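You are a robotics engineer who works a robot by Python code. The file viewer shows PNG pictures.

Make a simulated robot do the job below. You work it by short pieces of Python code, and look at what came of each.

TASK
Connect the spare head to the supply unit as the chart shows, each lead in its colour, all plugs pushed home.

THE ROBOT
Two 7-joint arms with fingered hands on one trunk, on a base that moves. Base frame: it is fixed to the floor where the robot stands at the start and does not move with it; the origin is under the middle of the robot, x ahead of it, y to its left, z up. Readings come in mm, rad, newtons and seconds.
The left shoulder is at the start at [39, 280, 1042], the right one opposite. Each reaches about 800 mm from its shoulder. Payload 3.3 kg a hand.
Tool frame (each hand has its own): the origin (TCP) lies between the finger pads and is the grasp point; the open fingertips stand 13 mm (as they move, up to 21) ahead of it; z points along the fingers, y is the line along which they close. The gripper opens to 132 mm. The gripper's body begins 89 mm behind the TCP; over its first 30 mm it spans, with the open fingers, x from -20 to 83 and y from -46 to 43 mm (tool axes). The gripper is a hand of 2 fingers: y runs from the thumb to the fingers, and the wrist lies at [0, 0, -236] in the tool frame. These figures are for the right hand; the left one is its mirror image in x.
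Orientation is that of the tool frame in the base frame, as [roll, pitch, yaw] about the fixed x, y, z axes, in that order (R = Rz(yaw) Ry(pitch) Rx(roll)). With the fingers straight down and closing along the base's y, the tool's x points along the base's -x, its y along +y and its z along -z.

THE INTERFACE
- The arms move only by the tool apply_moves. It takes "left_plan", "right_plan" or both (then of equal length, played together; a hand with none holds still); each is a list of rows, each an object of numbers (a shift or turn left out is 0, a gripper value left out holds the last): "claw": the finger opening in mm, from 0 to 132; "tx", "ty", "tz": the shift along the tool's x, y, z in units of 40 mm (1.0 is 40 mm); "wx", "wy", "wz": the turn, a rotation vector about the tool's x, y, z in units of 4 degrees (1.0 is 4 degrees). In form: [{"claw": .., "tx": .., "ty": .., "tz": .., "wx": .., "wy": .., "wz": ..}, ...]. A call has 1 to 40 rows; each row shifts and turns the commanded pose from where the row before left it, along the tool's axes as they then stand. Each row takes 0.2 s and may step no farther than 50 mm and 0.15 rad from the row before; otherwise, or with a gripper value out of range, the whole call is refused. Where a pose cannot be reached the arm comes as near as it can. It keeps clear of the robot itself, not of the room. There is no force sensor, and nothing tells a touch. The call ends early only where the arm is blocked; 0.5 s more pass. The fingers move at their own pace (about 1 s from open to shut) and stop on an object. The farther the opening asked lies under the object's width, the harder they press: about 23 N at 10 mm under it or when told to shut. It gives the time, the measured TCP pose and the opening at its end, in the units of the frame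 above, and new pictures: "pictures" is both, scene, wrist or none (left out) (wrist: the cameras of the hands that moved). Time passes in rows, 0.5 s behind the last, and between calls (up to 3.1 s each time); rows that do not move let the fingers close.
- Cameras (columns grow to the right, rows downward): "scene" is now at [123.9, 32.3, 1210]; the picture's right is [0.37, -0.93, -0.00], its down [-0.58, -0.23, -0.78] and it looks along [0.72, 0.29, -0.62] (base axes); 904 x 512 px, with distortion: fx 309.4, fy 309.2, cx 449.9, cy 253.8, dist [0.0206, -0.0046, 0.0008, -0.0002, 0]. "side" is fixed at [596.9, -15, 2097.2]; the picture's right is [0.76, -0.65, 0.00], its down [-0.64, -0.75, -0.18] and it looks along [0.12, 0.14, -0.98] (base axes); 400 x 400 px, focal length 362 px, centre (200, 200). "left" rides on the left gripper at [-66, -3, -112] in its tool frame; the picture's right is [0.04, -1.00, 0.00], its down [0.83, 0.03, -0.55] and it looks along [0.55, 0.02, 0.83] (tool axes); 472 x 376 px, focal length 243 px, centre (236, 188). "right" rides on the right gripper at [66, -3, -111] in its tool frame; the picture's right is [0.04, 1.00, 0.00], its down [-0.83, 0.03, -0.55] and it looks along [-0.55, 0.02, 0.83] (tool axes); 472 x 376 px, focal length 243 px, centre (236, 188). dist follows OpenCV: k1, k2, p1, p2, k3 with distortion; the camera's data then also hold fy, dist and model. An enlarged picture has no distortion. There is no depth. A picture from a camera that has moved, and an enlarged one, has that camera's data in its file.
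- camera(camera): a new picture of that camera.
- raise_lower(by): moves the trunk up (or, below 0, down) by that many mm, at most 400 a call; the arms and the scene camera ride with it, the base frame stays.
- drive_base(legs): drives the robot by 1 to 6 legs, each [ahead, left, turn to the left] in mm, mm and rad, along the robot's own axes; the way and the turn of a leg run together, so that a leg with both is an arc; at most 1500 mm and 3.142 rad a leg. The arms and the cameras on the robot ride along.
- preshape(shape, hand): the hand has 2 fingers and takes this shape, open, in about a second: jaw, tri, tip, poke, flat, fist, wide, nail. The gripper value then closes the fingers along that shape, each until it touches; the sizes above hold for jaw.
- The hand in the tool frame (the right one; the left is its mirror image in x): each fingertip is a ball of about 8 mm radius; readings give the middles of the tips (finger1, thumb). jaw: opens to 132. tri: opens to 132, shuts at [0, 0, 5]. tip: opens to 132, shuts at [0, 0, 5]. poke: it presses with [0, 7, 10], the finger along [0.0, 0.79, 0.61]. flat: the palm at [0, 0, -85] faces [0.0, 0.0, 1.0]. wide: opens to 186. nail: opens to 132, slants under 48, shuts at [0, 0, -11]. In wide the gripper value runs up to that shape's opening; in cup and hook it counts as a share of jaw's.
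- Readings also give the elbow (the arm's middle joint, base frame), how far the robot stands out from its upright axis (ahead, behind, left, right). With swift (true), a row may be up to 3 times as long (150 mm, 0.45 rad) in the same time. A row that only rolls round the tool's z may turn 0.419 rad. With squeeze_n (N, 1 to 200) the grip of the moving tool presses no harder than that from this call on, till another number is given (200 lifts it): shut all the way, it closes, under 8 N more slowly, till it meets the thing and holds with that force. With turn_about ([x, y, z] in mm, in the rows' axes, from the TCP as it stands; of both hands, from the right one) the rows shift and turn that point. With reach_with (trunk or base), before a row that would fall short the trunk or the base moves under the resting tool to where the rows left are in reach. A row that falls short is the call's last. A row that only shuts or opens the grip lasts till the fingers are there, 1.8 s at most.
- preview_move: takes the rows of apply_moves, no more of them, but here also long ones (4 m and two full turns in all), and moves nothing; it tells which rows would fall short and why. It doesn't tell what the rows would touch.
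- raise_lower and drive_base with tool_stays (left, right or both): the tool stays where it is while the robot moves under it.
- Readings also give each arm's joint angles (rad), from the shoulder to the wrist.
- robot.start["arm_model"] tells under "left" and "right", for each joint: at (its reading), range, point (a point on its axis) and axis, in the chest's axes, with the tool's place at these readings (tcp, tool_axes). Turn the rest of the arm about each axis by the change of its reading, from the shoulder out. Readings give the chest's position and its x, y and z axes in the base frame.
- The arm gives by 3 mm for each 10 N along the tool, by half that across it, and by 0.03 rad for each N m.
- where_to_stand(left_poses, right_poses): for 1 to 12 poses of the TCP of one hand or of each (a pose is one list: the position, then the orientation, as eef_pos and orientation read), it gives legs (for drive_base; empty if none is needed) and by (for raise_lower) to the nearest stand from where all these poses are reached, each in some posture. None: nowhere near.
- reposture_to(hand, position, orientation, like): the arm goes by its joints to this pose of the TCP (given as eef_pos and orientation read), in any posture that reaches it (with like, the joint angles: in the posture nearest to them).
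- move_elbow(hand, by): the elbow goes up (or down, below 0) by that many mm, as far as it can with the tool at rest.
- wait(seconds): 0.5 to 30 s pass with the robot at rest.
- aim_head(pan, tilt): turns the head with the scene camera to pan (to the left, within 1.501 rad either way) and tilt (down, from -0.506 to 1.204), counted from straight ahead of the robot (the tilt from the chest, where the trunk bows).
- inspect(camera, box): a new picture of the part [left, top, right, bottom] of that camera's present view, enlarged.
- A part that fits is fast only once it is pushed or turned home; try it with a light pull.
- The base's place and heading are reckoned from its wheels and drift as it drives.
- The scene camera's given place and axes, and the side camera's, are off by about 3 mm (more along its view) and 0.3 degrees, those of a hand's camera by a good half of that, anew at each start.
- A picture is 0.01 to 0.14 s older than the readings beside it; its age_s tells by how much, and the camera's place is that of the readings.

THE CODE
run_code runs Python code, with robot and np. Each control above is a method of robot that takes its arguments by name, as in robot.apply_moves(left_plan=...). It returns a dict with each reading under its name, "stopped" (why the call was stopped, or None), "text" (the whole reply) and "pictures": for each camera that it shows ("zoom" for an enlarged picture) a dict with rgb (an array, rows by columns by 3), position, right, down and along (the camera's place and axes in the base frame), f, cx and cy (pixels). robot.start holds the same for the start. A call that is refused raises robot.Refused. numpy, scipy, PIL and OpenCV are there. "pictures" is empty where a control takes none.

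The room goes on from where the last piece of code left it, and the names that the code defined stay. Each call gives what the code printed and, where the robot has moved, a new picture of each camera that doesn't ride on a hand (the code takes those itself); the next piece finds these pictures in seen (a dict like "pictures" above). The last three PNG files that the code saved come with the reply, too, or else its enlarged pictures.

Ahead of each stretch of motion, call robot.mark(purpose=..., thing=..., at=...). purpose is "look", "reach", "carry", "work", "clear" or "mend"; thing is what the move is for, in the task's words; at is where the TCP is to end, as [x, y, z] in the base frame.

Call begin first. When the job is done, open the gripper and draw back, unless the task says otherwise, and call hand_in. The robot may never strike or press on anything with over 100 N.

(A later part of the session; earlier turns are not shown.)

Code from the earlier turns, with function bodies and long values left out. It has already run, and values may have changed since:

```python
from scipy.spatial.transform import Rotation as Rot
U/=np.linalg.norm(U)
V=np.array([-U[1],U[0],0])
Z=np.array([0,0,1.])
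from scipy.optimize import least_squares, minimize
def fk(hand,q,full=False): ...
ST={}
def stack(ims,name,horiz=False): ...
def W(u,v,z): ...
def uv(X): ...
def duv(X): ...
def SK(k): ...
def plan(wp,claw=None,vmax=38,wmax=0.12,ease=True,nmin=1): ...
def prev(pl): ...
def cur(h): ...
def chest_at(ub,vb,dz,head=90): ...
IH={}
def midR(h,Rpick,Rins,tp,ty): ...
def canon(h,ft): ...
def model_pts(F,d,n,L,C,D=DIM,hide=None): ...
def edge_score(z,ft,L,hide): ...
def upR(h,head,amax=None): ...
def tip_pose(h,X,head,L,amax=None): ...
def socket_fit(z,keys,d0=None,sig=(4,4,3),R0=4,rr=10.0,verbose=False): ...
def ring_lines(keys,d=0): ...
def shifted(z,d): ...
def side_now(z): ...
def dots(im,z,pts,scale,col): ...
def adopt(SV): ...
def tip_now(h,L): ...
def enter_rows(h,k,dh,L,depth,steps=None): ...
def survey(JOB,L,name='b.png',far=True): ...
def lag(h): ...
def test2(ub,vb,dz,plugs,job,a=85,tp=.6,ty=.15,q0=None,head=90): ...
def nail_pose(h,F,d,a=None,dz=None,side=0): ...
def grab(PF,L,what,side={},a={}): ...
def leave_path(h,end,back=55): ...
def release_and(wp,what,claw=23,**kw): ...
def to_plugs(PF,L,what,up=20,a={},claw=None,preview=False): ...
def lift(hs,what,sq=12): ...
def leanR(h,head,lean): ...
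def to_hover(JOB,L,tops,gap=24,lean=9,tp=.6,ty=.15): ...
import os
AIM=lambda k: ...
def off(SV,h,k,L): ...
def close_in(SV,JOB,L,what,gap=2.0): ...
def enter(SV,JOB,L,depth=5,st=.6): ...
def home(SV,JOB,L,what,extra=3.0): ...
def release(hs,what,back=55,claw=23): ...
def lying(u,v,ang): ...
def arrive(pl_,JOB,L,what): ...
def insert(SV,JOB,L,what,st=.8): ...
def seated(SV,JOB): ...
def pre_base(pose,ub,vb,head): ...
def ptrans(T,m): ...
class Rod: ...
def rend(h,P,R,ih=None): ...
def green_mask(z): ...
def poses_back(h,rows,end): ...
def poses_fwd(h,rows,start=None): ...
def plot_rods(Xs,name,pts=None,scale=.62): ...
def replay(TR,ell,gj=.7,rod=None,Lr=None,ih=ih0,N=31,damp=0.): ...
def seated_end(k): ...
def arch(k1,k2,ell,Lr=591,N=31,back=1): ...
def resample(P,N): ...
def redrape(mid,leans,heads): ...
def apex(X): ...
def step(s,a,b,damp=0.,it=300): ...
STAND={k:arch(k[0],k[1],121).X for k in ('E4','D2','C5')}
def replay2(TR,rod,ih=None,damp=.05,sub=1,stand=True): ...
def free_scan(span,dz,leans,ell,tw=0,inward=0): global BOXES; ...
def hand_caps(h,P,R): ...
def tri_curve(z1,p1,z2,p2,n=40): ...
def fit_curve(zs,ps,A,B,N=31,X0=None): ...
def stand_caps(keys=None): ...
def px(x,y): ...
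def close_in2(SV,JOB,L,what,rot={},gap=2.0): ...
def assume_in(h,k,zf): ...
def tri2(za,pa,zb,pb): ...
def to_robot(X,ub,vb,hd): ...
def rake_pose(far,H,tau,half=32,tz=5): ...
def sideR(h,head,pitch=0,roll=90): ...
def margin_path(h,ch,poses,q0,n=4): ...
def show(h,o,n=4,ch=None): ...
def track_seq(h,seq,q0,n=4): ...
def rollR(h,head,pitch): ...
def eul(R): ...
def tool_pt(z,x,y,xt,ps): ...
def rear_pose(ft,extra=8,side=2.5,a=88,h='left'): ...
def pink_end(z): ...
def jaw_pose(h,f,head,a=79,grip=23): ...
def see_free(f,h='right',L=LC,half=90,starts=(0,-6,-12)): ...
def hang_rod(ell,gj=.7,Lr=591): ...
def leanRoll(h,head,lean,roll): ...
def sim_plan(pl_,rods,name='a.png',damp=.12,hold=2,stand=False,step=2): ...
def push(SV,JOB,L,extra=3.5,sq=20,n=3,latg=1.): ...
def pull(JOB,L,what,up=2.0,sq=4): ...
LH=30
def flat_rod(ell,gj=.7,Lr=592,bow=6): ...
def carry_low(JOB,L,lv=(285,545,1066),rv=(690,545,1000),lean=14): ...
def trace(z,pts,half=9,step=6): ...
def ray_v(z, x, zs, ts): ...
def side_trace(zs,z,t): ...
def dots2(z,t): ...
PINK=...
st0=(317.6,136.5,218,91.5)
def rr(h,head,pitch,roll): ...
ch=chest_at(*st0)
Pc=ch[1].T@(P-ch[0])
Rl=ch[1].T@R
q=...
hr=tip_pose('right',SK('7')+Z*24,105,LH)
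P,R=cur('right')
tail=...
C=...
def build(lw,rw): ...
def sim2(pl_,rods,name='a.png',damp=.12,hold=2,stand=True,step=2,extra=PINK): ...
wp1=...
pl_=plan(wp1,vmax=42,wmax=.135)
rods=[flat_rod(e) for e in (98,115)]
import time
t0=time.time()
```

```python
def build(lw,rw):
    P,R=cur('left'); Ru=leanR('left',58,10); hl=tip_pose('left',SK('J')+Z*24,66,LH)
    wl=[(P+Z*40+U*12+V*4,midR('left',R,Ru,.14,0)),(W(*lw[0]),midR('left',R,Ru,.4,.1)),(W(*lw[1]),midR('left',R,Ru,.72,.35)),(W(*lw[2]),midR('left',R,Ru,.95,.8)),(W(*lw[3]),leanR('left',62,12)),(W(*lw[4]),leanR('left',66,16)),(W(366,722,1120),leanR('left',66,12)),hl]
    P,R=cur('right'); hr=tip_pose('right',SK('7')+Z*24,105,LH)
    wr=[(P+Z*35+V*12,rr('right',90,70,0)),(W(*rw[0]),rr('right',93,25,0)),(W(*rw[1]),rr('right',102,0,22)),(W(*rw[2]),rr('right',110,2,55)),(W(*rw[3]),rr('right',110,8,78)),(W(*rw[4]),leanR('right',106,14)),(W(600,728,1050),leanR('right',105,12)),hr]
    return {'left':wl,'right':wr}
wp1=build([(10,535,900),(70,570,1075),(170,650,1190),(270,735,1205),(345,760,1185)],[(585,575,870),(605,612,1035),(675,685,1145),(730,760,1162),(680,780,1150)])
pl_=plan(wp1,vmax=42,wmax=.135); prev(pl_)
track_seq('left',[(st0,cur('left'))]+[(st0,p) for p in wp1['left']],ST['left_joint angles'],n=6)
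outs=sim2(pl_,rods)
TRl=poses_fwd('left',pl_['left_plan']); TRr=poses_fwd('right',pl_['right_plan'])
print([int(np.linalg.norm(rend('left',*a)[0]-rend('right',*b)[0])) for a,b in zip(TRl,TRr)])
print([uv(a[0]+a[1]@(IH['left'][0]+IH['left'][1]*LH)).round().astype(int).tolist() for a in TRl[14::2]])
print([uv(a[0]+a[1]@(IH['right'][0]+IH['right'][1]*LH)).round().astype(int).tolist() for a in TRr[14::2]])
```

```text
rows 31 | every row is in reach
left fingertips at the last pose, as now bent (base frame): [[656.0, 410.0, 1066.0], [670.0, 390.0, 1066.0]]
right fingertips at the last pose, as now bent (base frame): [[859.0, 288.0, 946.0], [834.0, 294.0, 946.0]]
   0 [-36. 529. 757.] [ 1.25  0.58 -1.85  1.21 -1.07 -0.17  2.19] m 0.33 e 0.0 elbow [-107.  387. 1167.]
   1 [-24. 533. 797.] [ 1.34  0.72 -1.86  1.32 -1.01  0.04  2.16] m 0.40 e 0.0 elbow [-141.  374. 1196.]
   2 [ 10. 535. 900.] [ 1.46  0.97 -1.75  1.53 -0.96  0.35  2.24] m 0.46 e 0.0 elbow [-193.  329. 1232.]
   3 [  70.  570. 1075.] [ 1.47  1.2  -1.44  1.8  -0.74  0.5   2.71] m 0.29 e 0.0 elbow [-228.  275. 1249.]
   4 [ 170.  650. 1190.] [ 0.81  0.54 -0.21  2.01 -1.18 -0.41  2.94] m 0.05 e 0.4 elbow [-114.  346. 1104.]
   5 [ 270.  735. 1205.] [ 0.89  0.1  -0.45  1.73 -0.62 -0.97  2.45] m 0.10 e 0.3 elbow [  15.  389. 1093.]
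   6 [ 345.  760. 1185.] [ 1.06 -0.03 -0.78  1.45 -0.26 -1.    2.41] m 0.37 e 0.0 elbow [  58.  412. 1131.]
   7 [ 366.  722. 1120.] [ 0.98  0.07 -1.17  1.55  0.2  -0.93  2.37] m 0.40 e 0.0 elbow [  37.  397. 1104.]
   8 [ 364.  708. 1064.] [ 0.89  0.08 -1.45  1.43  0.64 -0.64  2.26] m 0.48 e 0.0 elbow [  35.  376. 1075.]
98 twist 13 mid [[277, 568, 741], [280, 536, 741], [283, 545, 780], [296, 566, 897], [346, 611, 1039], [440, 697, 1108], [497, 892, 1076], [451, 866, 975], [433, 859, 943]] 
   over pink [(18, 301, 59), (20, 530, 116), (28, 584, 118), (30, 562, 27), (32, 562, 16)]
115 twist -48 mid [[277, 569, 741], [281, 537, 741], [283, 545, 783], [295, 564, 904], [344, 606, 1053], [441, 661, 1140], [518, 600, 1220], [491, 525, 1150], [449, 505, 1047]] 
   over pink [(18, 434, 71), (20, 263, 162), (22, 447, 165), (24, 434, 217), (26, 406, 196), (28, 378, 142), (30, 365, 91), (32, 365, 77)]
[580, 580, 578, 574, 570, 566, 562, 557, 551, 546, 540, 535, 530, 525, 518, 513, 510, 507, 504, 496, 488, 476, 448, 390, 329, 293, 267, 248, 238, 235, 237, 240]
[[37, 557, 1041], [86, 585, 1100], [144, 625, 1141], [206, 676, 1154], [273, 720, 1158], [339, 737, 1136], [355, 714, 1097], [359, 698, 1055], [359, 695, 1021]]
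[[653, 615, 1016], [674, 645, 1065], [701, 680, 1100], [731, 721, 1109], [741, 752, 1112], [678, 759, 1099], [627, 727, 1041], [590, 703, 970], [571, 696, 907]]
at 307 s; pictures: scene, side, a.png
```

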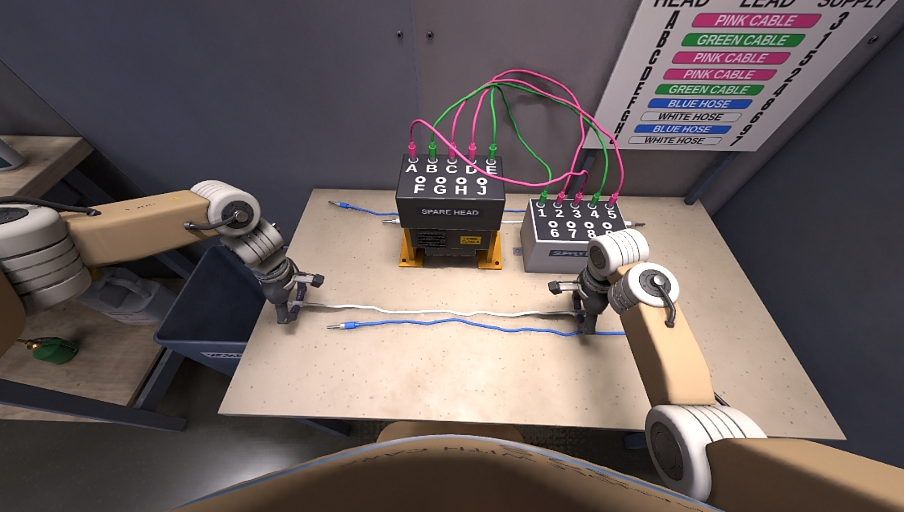

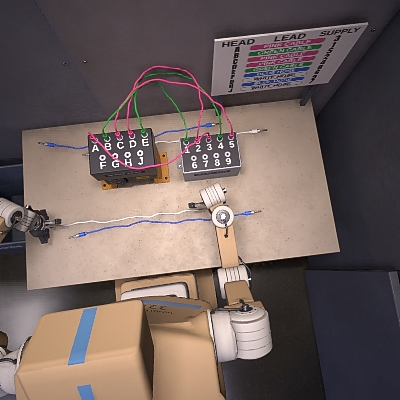

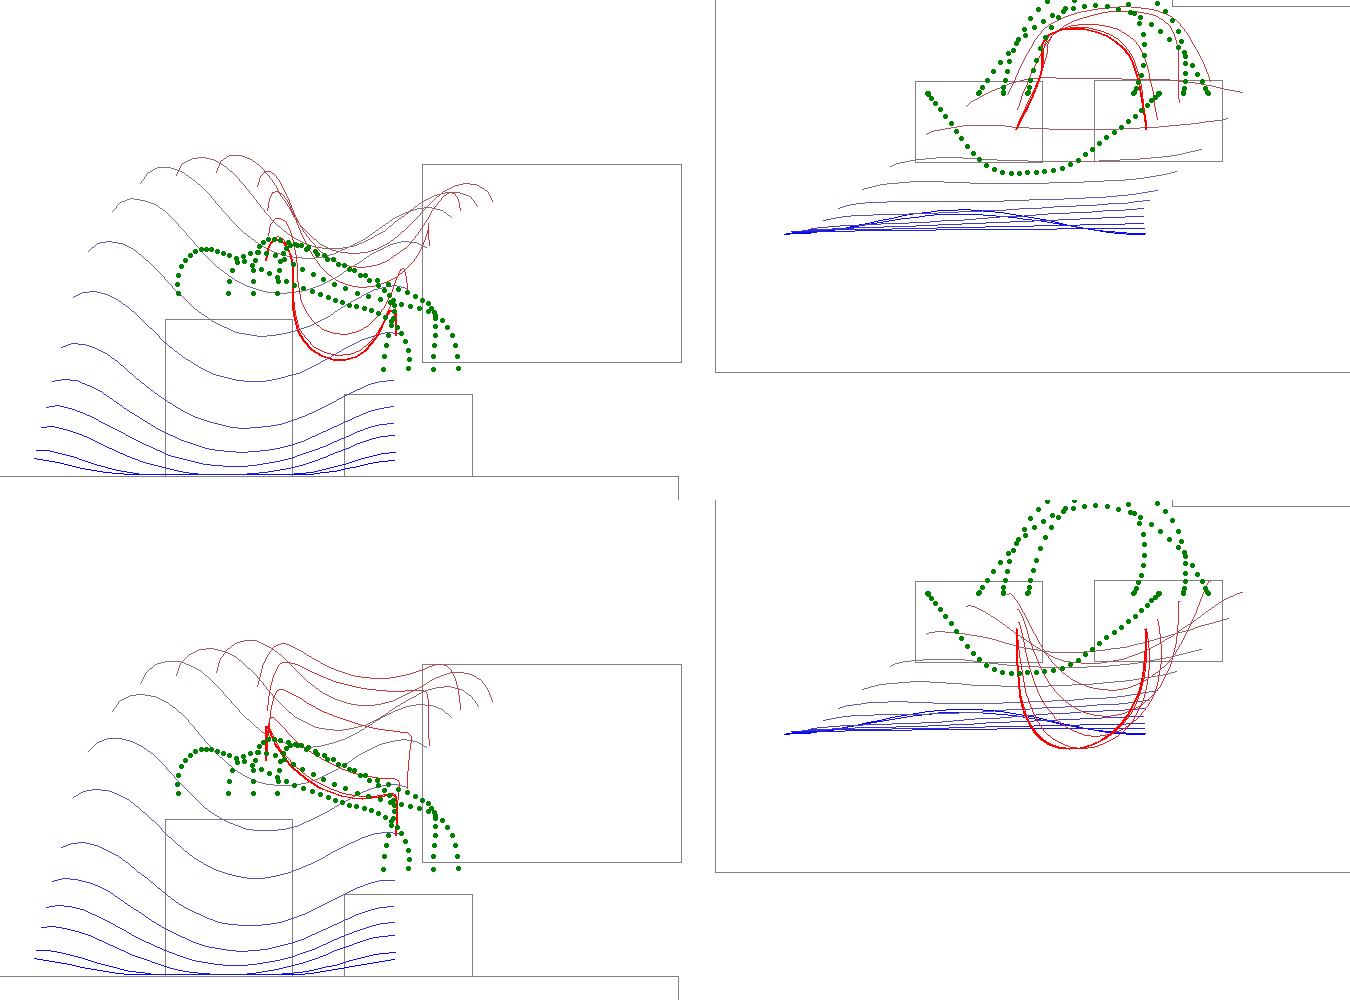

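```python
def build(lw,rw):
    P,R=cur('left'); Ru=leanR('left',58,18); hl=tip_pose('left',SK('J')+Z*24,66,LH)
    wl=[(P+Z*40+U*12+V*4,midR('left',R,Ru,.14,0)),(W(*lw[0]),midR('left',R,Ru,.4,.1)),(W(*lw[1]),midR('left',R,Ru,.72,.35)),(W(*lw[2]),midR('left',R,Ru,.95,.75)),(W(*lw[3]),leanR('left',60,22)),(W(*lw[4]),leanR('left',66,20)),(W(366,722,1120),leanR('left',66,12)),hl]
    P,R=cur('right'); hr=tip_pose('right',SK('7')+Z*24,105,LH)
    wr=[(P+Z*35+V*12,rr('right',90,70,0)),(W(*rw[0]),rr('right',92,27,0)),(W(*rw[1]),rr('right',94,8,22)),(W(*rw[2]),rr('right',96,12,58)),(W(*rw[3]),rr('right',100,16,82)),(W(*rw[4]),leanR('right',104,17)),(W(600,728,1050),leanR('right',105,13)),hr]
    return {'left':wl,'right':wr}
wp1=build([(10,535,900),(70,570,1075),(170,660,1185),(265,740,1200),(345,760,1185)],[(585,575,870),(605,615,1030),(665,700,1140),(720,765,1160),(680,780,1150)])
pl_=plan(wp1,vmax=42,wmax=.135); prev(pl_)
for h in wp1: print([duv(-p[1]@IH[h][1]).round(2).tolist() for p in wp1[h]])
rods=[flat_rod(e) for e in (98,110,125)]
outs=sim2(pl_,rods)
```

```text
rows 31 | every row is in reach
left fingertips at the last pose, as now bent (base frame): [[656.0, 410.0, 1066.0], [670.0, 389.0, 1066.0]]
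right fingertips at the last pose, as now bent (base frame): [[859.0, 288.0, 946.0], [834.0, 293.0, 946.0]]
[[0.99, 0.01, 0.12], [0.89, 0.1, 0.45], [0.59, 0.22, 0.78], [0.27, 0.26, 0.93], [0.19, 0.32, 0.93], [0.14, 0.31, 0.94], [0.08, 0.19, 0.98], [0.02, 0.04, 1.0]]
[[-1.0, -0.01, 0.02], [-1.0, -0.05, 0.01], [-0.93, -0.03, 0.37], [-0.54, 0.1, 0.83], [-0.18, 0.22, 0.96], [-0.07, 0.28, 0.96], [-0.06, 0.22, 0.97], [-0.01, 0.03, 1.0]]
98 twist 13 mid [[277, 568, 741], [281, 536, 741], [283, 546, 779], [297, 574, 898], [345, 638, 1028], [434, 756, 1096], [500, 896, 1073], [451, 866, 976], [433, 859, 943]] 
   over pink [(16, 459, 21), (18, 272, 64), (20, 589, 254), (28, 584, 117), (30, 562, 27), (32, 562, 16)]
110 twist 53 mid [[277, 569, 741], [281, 537, 741], [283, 546, 781], [297, 575, 903], [343, 645, 1036], [434, 789, 1121], [494, 926, 1115], [457, 885, 1015], [439, 883, 995]] 
   over pink [(16, 312, -40), (18, 263, 85), (20, 246, 146), (28, 584, 122), (30, 571, 46), (32, 571, 34)]
125 twist 52 mid [[277, 570, 741], [281, 538, 741], [283, 546, 783], [296, 576, 908], [342, 665, 1050], [437, 831, 1185], [492, 927, 1155], [472, 915, 1123], [478, 891, 1098]] 
   over pink [(16, 290, -14), (18, 552, 176), (20, 237, 160), (28, 588, 151), (30, 578, 77), (32, 578, 67)]
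at 307 s; pictures: scene, side, a.png
```

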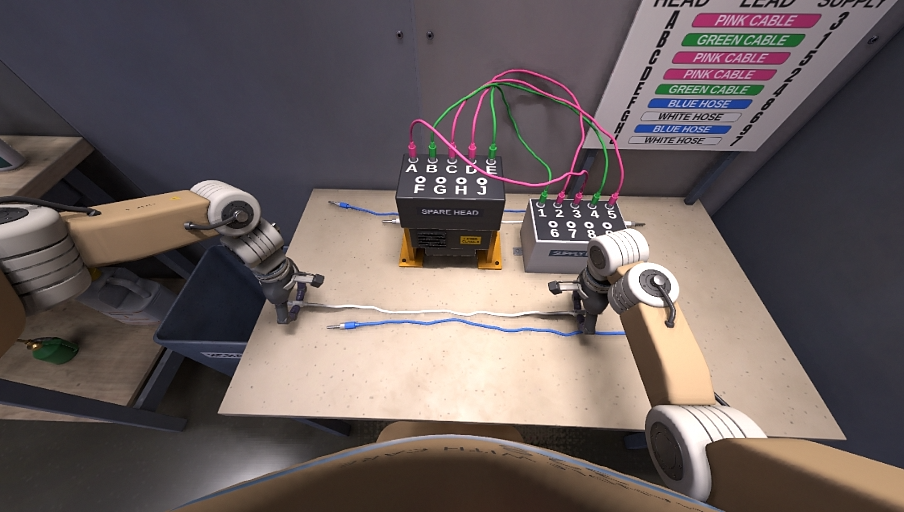

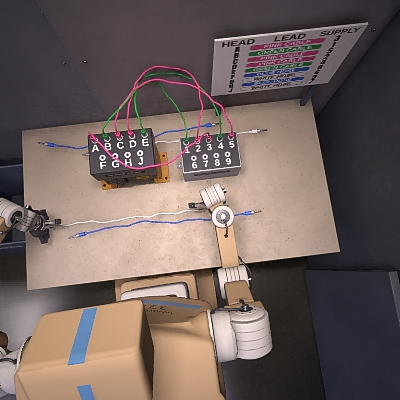

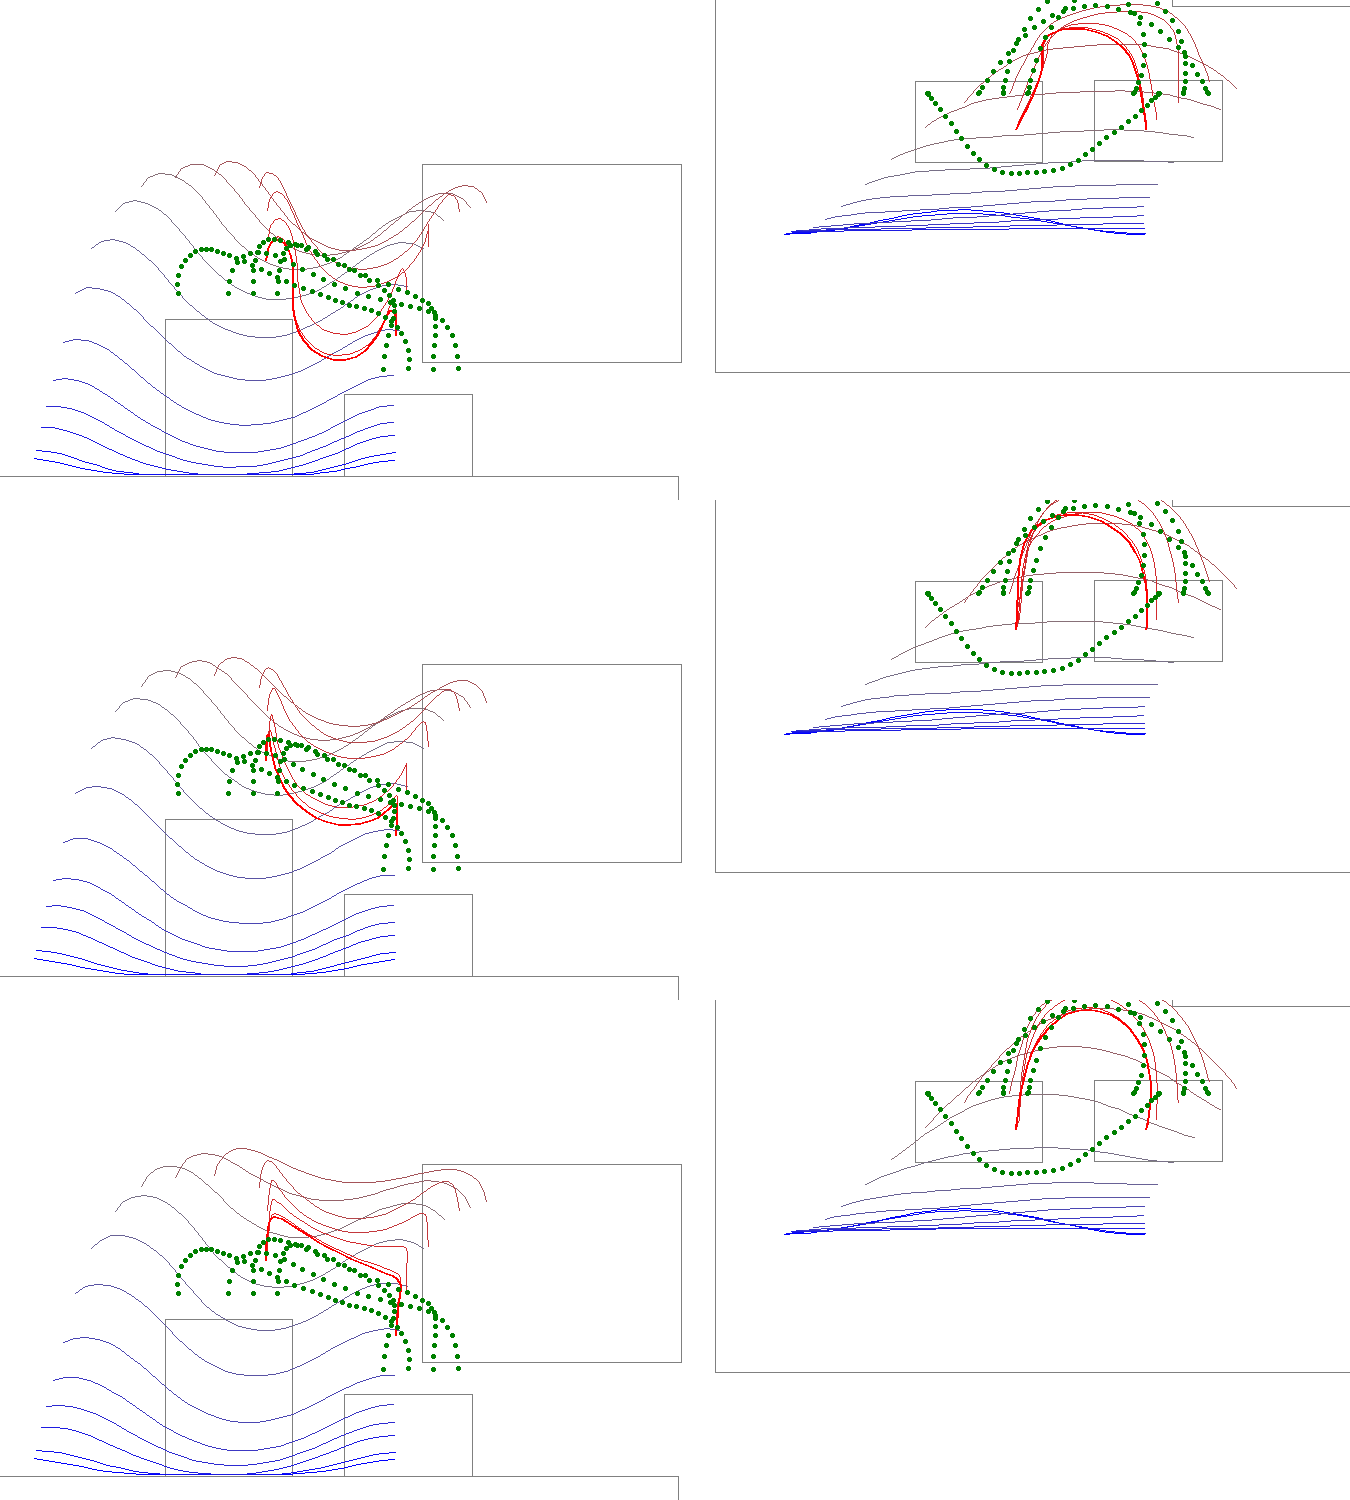

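```python
def build(lw,rw):
    P,R=cur('left'); Ru=leanR('left',58,18); hl=tip_pose('left',SK('J')+Z*24,66,LH)
    wl=[(P+Z*40+U*10+V*2,midR('left',R,Ru,.12,0)),(W(*lw[0]),midR('left',R,Ru,.34,.05)),(W(*lw[1]),midR('left',R,Ru,.6,.25)),(W(*lw[2]),midR('left',R,Ru,.8,.6)),(W(*lw[3]),leanRoll('left',58,20,8)),(W(*lw[4]),leanR('left',64,20)),(W(364,724,1125),leanR('left',66,12)),hl]
    P,R=cur('right'); hr=tip_pose('right',SK('7')+Z*24,105,LH)
    wr=[(P+Z*35+V*12,rr('right',90,70,0)),(W(*rw[0]),rr('right',92,27,0)),(W(*rw[1]),rr('right',96,6,15)),(W(*rw[2]),rr('right',98,8,42)),(W(*rw[3]),rr('right',100,15,74)),(W(*rw[4]),leanR('right',104,17)),(W(600,728,1050),leanR('right',105,13)),hr]
    return {'left':wl,'right':wr}
wp1=build([(-5,525,915),(35,545,1115),(95,615,1240),(215,725,1245),(330,762,1200)],[(588,572,875),(605,612,1035),(645,685,1152),(705,760,1165),(680,780,1150)])
pl_=plan(wp1,vmax=42,wmax=.135); prev(pl_)
for h in wp1: print([duv(-p[1]@IH[h][1]).round(2).tolist() for p in wp1[h]])
TRl=poses_fwd('left',pl_['left_plan']); TRr=poses_fwd('right',pl_['right_plan'])
print([int(np.linalg.norm(rend('left',*a)[0]-rend('right',*b)[0])) for a,b in zip(TRl,TRr)])
track_seq('left',[(st0,cur('left'))]+[(st0,p) for p in wp1['left']],ST['left_joint angles'],n=6)
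outs=sim2(pl_,rods)
```

```text
rows 33 | left hand would fall short: row 18, 19, 20, 21, 22, 23, 24, 25, 26, 27 (row 18: joint 5, 7 at its end (1 is at the shoulder); short by 5.0 mm and 0.017 rad; another posture of the arm reaches the last pose; with reach_with the robot looks for a place from which the rows are in reach)
left fingertips at the last pose, as now bent (base frame): [[656.0, 410.0, 1066.0], [670.0, 389.0, 1066.0]]
right fingertips at the last pose, as now bent (base frame): [[859.0, 288.0, 947.0], [834.0, 293.0, 946.0]]
[[1.0, 0.01, 0.09], [0.93, 0.05, 0.38], [0.72, 0.19, 0.67], [0.45, 0.31, 0.84], [0.29, 0.22, 0.93], [0.15, 0.31, 0.94], [0.08, 0.19, 0.98], [0.02, 0.04, 1.0]]
[[-1.0, -0.01, 0.02], [-1.0, -0.05, 0.01], [-0.96, -0.09, 0.26], [-0.75, -0.03, 0.67], [-0.31, 0.18, 0.93], [-0.07, 0.28, 0.96], [-0.06, 0.22, 0.97], [-0.01, 0.03, 1.0]]
[580, 580, 578, 574, 572, 570, 568, 566, 564, 561, 559, 557, 556, 555, 554, 552, 551, 550, 546, 539, 531, 519, 502, 472, 431, 387, 339, 301, 272, 251, 241, 237, 238, 240]
   0 [-36. 529. 757.] [ 1.25  0.58 -1.85  1.21 -1.07 -0.17  2.19] m 0.33 e 0.0 elbow [-107.  387. 1167.]
   1 [-26. 531. 797.] [ 1.36  0.71 -1.88  1.35 -1.03 -0.    2.19] m 0.40 e 0.0 elbow [-137.  377. 1198.]
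   2 [ -5. 525. 915.] [ 1.6   0.96 -1.85  1.61 -1.06  0.29  2.28] m 0.41 e 0.0 elbow [-191.  335. 1256.]
   3 [  35.  545. 1115.] [ 1.97  1.12 -1.73  1.74 -1.08  0.62  2.66] m 0.34 e 0.0 elbow [-217.  287. 1313.]
   4 [  95.  615. 1240.] [ 1.51  0.9  -0.71  1.71 -1.38  0.22  3.05] m -0.05 e 0.9 elbow [-184.  342. 1267.]
   5 [ 215.  725. 1245.] [ 1.18  0.19 -0.31  1.66 -1.35 -0.9   2.91] m -0.11 e 2.2 elbow [ -18.  424. 1170.]
   6 [ 330.  762. 1200.] [ 1.11 -0.04 -0.61  1.41 -0.58 -1.03  2.54] m 0.18 e 0.3 elbow [  58.  420. 1149.]
   7 [ 364.  724. 1125.] [ 1.01  0.08 -1.18  1.55  0.17 -0.94  2.41] m 0.39 e 0.0 elbow [  34.  401. 1110.]
   8 [ 364.  708. 1064.] [ 0.9   0.08 -1.47  1.43  0.65 -0.65  2.28] m 0.49 e 0.0 elbow [  34.  379. 1078.]
98 twist 13 mid [[277, 568, 741], [280, 535, 741], [280, 540, 801], [287, 558, 930], [312, 602, 1084], [382, 701, 1150], [458, 833, 1114], [492, 889, 1051], [438, 861, 947]] 
   over pink [(18, 482, 130), (20, 263, 128), (22, 237, 195), (30, 584, 120), (32, 562, 27), (34, 562, 16)]
110 twist 53 mid [[277, 569, 741], [280, 535, 741], [280, 539, 803], [287, 558, 934], [312, 603, 1091], [382, 710, 1163], [461, 873, 1155], [475, 923, 1094], [445, 886, 1003]] 
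   over pink [(18, 301, 79), (20, 552, 192), (22, 237, 200), (30, 588, 137), (32, 571, 46), (34, 571, 34)]
125 twist 52 mid [[277, 570, 741], [280, 535, 742], [280, 539, 805], [287, 557, 938], [312, 606, 1101], [382, 736, 1190], [472, 902, 1232], [477, 927, 1142], [476, 895, 1105]] 
   over pink [(18, 290, 100), (20, 562, 217), (22, 229, 216), (30, 588, 151), (32, 578, 77), (34, 578, 67)]
at 307 s; pictures: scene, side, a.png
```

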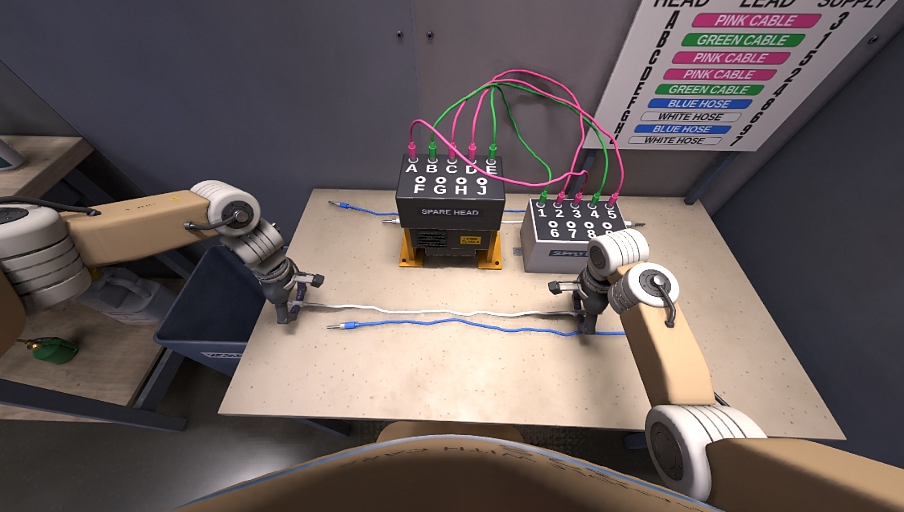

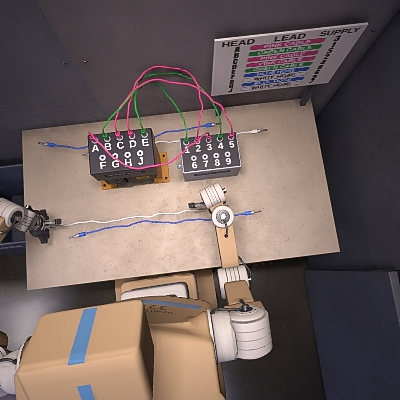

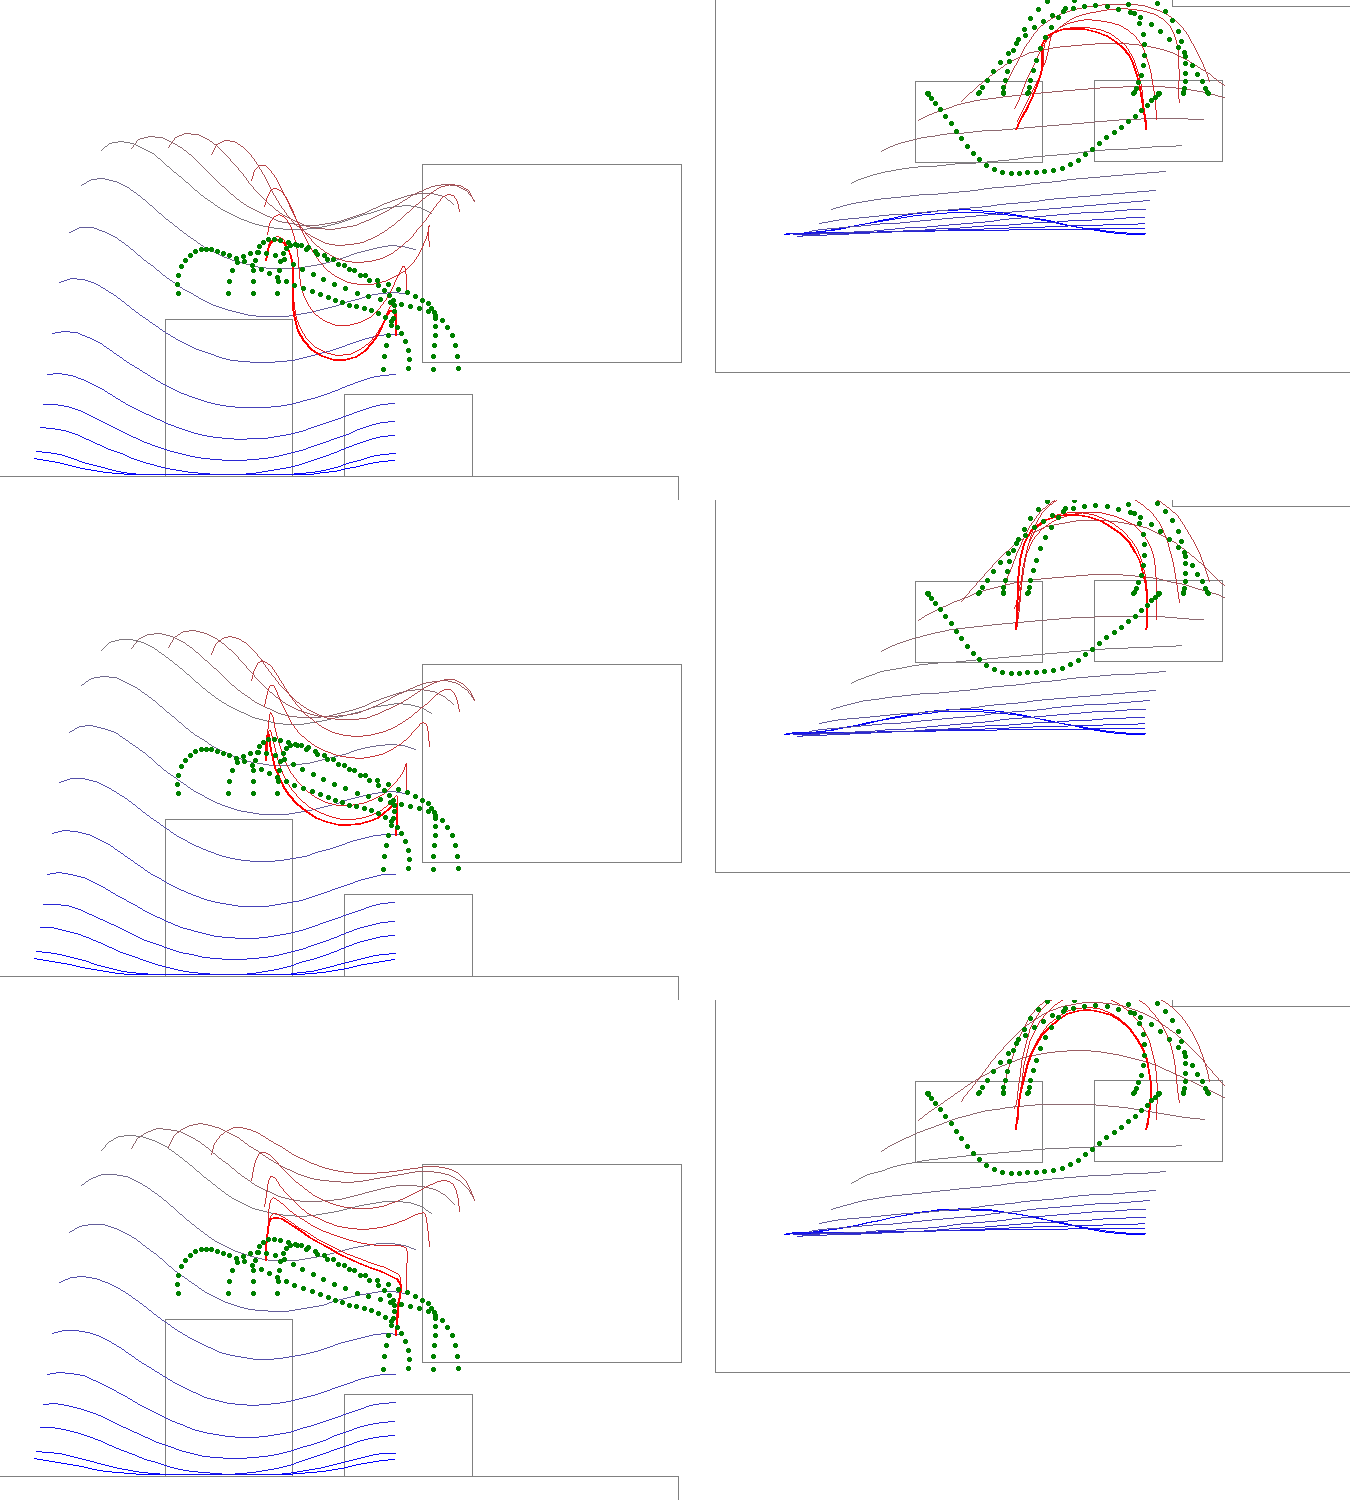

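```python
def build(lw,rw,lo):
    P,R=cur('left'); Ru=leanR('left',58,18); hl=tip_pose('left',SK('J')+Z*24,66,LH)
    wl=[(P+Z*40+U*10+V*2,midR('left',R,Ru,.1,0))]+[(W(*p),rr('left',*o)) for p,o in zip(lw,lo)]+[(W(364,724,1125),leanR('left',66,12)),hl]
    P,R=cur('right'); hr=tip_pose('right',SK('7')+Z*24,105,LH)
    wr=[(P+Z*35+V*12,rr('right',90,70,0)),(W(*rw[0]),rr('right',92,27,0)),(W(*rw[1]),rr('right',96,6,15)),(W(*rw[2]),rr('right',98,8,42)),(W(*rw[3]),rr('right',100,15,74)),(W(*rw[4]),leanR('right',104,17)),(W(600,728,1050),leanR('right',105,13)),hr]
    return {'left':wl,'right':wr}
for lo in ([(70,58,22),(58,32,32),(58,12,42),(62,15,64),(64,19,85)],[(60,60,30),(52,32,40),(55,10,48),(60,14,68),(64,19,86)]):
    wp1=build([(-5,525,915),(35,548,1110),(95,620,1225),(215,725,1232),(330,762,1198)],[(588,572,875),(605,612,1035),(645,685,1152),(705,760,1165),(680,780,1150)],lo)
    pl_=plan(wp1,vmax=42,wmax=.135); prev(pl_)
    print([duv(-p[1]@IH['left'][1]).round(2).tolist() for p in wp1['left']])
    track_seq('left',[(st0,cur('left'))]+[(st0,p) for p in wp1['left']],ST['left_joint angles'],n=6)
outs=sim2(pl_,rods)
```

```text
rows 33 | every row is in reach
left fingertips at the last pose, as now bent (base frame): [[656.0, 410.0, 1066.0], [670.0, 389.0, 1066.0]]
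right fingertips at the last pose, as now bent (base frame): [[859.0, 288.0, 946.0], [835.0, 294.0, 946.0]]
[[1.0, 0.01, 0.07], [0.98, -0.02, 0.21], [0.86, -0.21, 0.46], [0.7, -0.28, 0.66], [0.49, -0.0, 0.87], [0.21, 0.25, 0.94], [0.08, 0.19, 0.98], [0.02, 0.04, 1.0]]
   0 [-36. 529. 757.] [ 1.25  0.58 -1.85  1.21 -1.07 -0.17  2.19] m 0.33 e 0.0 elbow [-107.  387. 1167.]
   1 [-26. 531. 797.] [ 1.36  0.69 -1.89  1.35 -1.04 -0.02  2.22] m 0.40 e 0.0 elbow [-134.  380. 1199.]
   2 [ -5. 525. 915.] [ 1.43  1.21 -1.8   2.18 -0.75 -0.51  2.31] m 0.34 e 0.0 elbow [-229.  271. 1235.]
   3 [  35.  548. 1110.] [ 1.66  1.49 -1.57  2.41 -0.64 -0.25  2.36] m 0.10 e 0.2 elbow [-252.  194. 1265.]
   4 [  95.  620. 1225.] [ 1.67  1.27 -1.5   2.3  -0.37 -0.4   2.52] m 0.11 e 0.2 elbow [-235.  257. 1272.]
   5 [ 215.  725. 1232.] [ 1.34  0.55 -0.94  1.82 -0.8  -0.71  2.8 ] m 0.16 e 0.1 elbow [-102.  404. 1214.]
   6 [ 330.  762. 1198.] [ 1.16  0.02 -0.73  1.43 -0.57 -0.97  2.58] m 0.24 e 0.1 elbow [  42.  425. 1158.]
   7 [ 364.  724. 1125.] [ 1.02  0.08 -1.19  1.55  0.16 -0.94  2.44] m 0.44 e 0.0 elbow [  32.  403. 1113.]
   8 [ 364.  708. 1064.] [ 0.91  0.09 -1.49  1.43  0.66 -0.66  2.3 ] m 0.49 e 0.0 elbow [  34.  381. 1080.]
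rows 33 | every row is in reach
left fingertips at the last pose, as now bent (base frame): [[655.0, 410.0, 1066.0], [670.0, 389.0, 1066.0]]
right fingertips at the last pose, as now bent (base frame): [[859.0, 288.0, 947.0], [834.0, 293.0, 946.0]]
[[1.0, 0.01, 0.07], [0.96, -0.06, 0.26], [0.81, -0.2, 0.55], [0.62, -0.28, 0.74], [0.43, 0.0, 0.9], [0.2, 0.26, 0.95], [0.08, 0.19, 0.98], [0.02, 0.04, 1.0]]
   0 [-36. 529. 757.] [ 1.25  0.58 -1.85  1.21 -1.07 -0.17  2.19] m 0.33 e 0.0 elbow [-107.  387. 1167.]
   1 [-26. 531. 797.] [ 1.36  0.69 -1.89  1.35 -1.04 -0.02  2.22] m 0.40 e 0.0 elbow [-134.  380. 1199.]
   2 [ -5. 525. 915.] [ 1.45  1.22 -1.79  2.1  -0.76 -0.34  2.26] m 0.41 e 0.0 elbow [-230.  269. 1238.]
   3 [  35.  548. 1110.] [ 1.65  1.51 -1.58  2.34 -0.61 -0.09  2.38] m 0.18 e 0.1 elbow [-253.  190. 1264.]
   4 [  95.  620. 1225.] [ 1.63  1.3  -1.52  2.27 -0.26 -0.32  2.53] m 0.18 e 0.1 elbow [-238.  250. 1267.]
   5 [ 215.  725. 1232.] [ 1.32  0.57 -0.93  1.82 -0.75 -0.66  2.81] m 0.16 e 0.1 elbow [-107.  400. 1208.]
   6 [ 330.  762. 1198.] [ 1.15  0.02 -0.72  1.43 -0.56 -0.98  2.58] m 0.24 e 0.1 elbow [  43.  424. 1156.]
   7 [ 364.  724. 1125.] [ 1.02  0.08 -1.19  1.55  0.16 -0.94  2.44] m 0.44 e 0.0 elbow [  32.  403. 1112.]
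   8 [ 364.  708. 1064.] [ 0.91  0.09 -1.49  1.43  0.66 -0.66  2.3 ] m 0.49 e 0.0 elbow [  34.  380. 1080.]
98 twist 13 mid [[277, 568, 741], [280, 535, 741], [281, 535, 795], [289, 544, 918], [319, 577, 1068], [393, 665, 1129], [467, 801, 1091], [489, 880, 1042], [437, 860, 946]] 
   over pink [(18, 434, 86), (20, 301, 86), (22, 588, 239), (30, 578, 103), (32, 562, 27), (34, 562, 16)]
110 twist 53 mid [[277, 569, 741], [280, 535, 741], [282, 534, 796], [289, 542, 921], [320, 573, 1074], [395, 657, 1141], [470, 840, 1118], [476, 922, 1094], [445, 886, 1003]] 
   over pink [(18, 434, 95), (20, 312, 97), (22, 588, 252), (30, 588, 137), (32, 571, 46), (34, 571, 34)]
125 twist 52 mid [[277, 570, 741], [280, 535, 741], [282, 533, 798], [290, 538, 925], [321, 564, 1084], [399, 634, 1166], [495, 620, 1254], [537, 752, 1358], [485, 891, 1120]] 
   over pink [(18, 434, 110), (20, 378, 114), (22, 506, 173), (24, 420, 237), (26, 471, 316), (28, 590, 401), (30, 590, 182), (32, 578, 78), (34, 578, 68)]
at 307 s; pictures: scene, side, a.png
```

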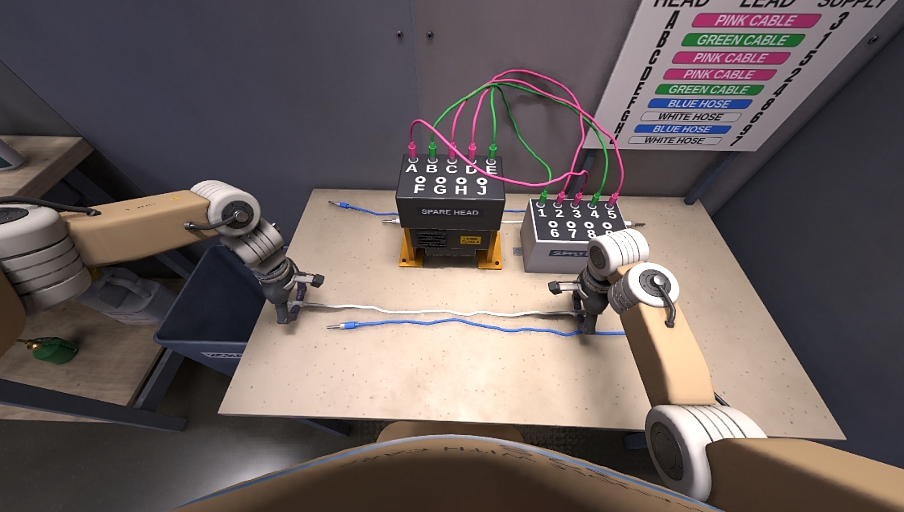

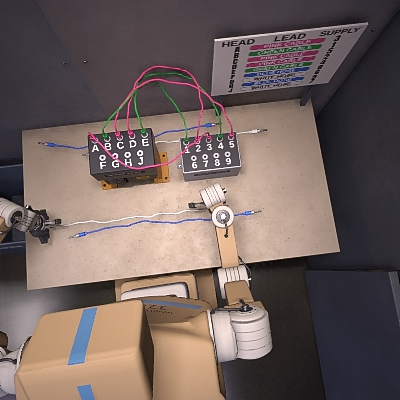

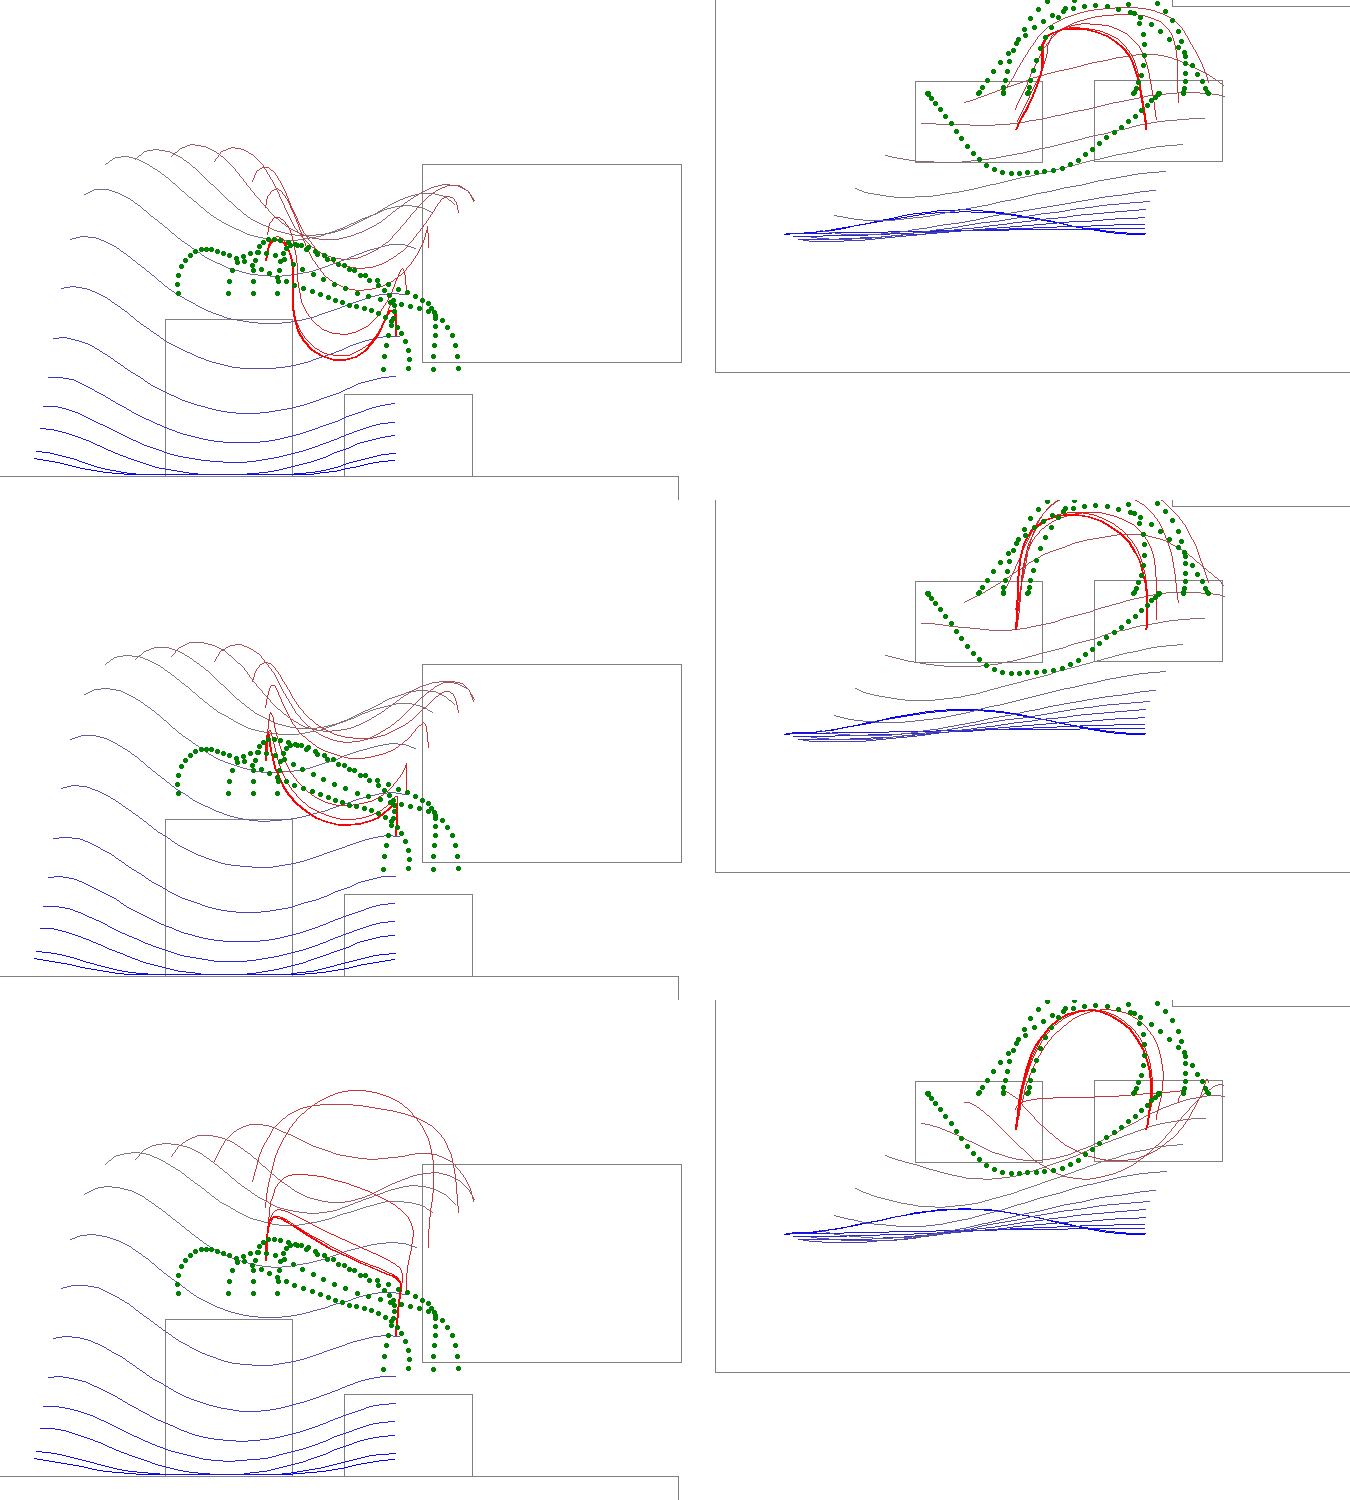

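```python
lo=[(65,60,27),(62,38,36),(68,20,44),(70,21,62),(66,20,84)]
wp1=build([(-5,525,915),(35,548,1110),(95,622,1222),(205,730,1228),(330,765,1195)],[(588,572,875),(605,612,1035),(645,685,1152),(705,762,1165),(680,780,1150)],lo)
pl_=plan(wp1,vmax=42,wmax=.135); prev(pl_)
print([duv(-p[1]@IH['left'][1]).round(2).tolist() for p in wp1['left']])
outs=sim2(pl_,rods); os.remove('a.png')
pl_a=plan({h:wp1[h][:5] for h in wp1},vmax=42,wmax=.135); prev(pl_a)
```

```text
rows 33 | every row is in reach
left fingertips at the last pose, as now bent (base frame): [[655.0, 410.0, 1066.0], [670.0, 390.0, 1066.0]]
right fingertips at the last pose, as now bent (base frame): [[859.0, 288.0, 946.0], [834.0, 294.0, 946.0]]
[[1.0, 0.01, 0.07], [0.97, -0.02, 0.23], [0.88, -0.06, 0.47], [0.75, -0.05, 0.66], [0.54, 0.13, 0.83], [0.23, 0.27, 0.94], [0.08, 0.19, 0.98], [0.02, 0.04, 1.0]]
98 twist 13 mid [[277, 568, 741], [280, 535, 741], [282, 536, 794], [290, 548, 915], [322, 588, 1060], [397, 686, 1118], [469, 823, 1089], [484, 870, 1028], [437, 860, 946]] 
   over pink [(18, 338, 34), (20, 541, 159), (22, 246, 163), (30, 584, 116), (32, 562, 27), (34, 562, 16)]
110 twist 53 mid [[277, 569, 741], [280, 535, 741], [282, 536, 795], [290, 547, 917], [322, 585, 1064], [398, 685, 1126], [472, 866, 1124], [477, 923, 1093], [445, 886, 1003]] 
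   over pink [(18, 351, 42), (20, 281, 106), (22, 237, 172), (30, 588, 137), (32, 571, 46), (34, 571, 34)]
125 twist 52 mid [[277, 570, 741], [280, 535, 741], [282, 535, 797], [291, 545, 920], [323, 580, 1070], [400, 676, 1138], [479, 909, 1201], [479, 927, 1139], [476, 895, 1105]] 
   over pink [(18, 406, 73), (20, 541, 181), (22, 237, 176), (30, 588, 150), (32, 578, 77), (34, 578, 67)]
rows 23 | left hand would fall short: row 18, 19, 20 (row 18: joint 5, 7 at its end (1 is at the shoulder); short by 33.0 mm and 0.087 rad; another posture of the arm reaches the last pose; with reach_with the robot looks for a place from which the rows are in reach)
left fingertips at the last pose, as now bent (base frame): [[533.0, 508.0, 1239.0], [543.0, 488.0, 1228.0]]
right fingertips at the last pose, as now bent (base frame): [[1003.0, 268.0, 1171.0], [980.0, 274.0, 1165.0]]
at 307 s; pictures: scene, side
```

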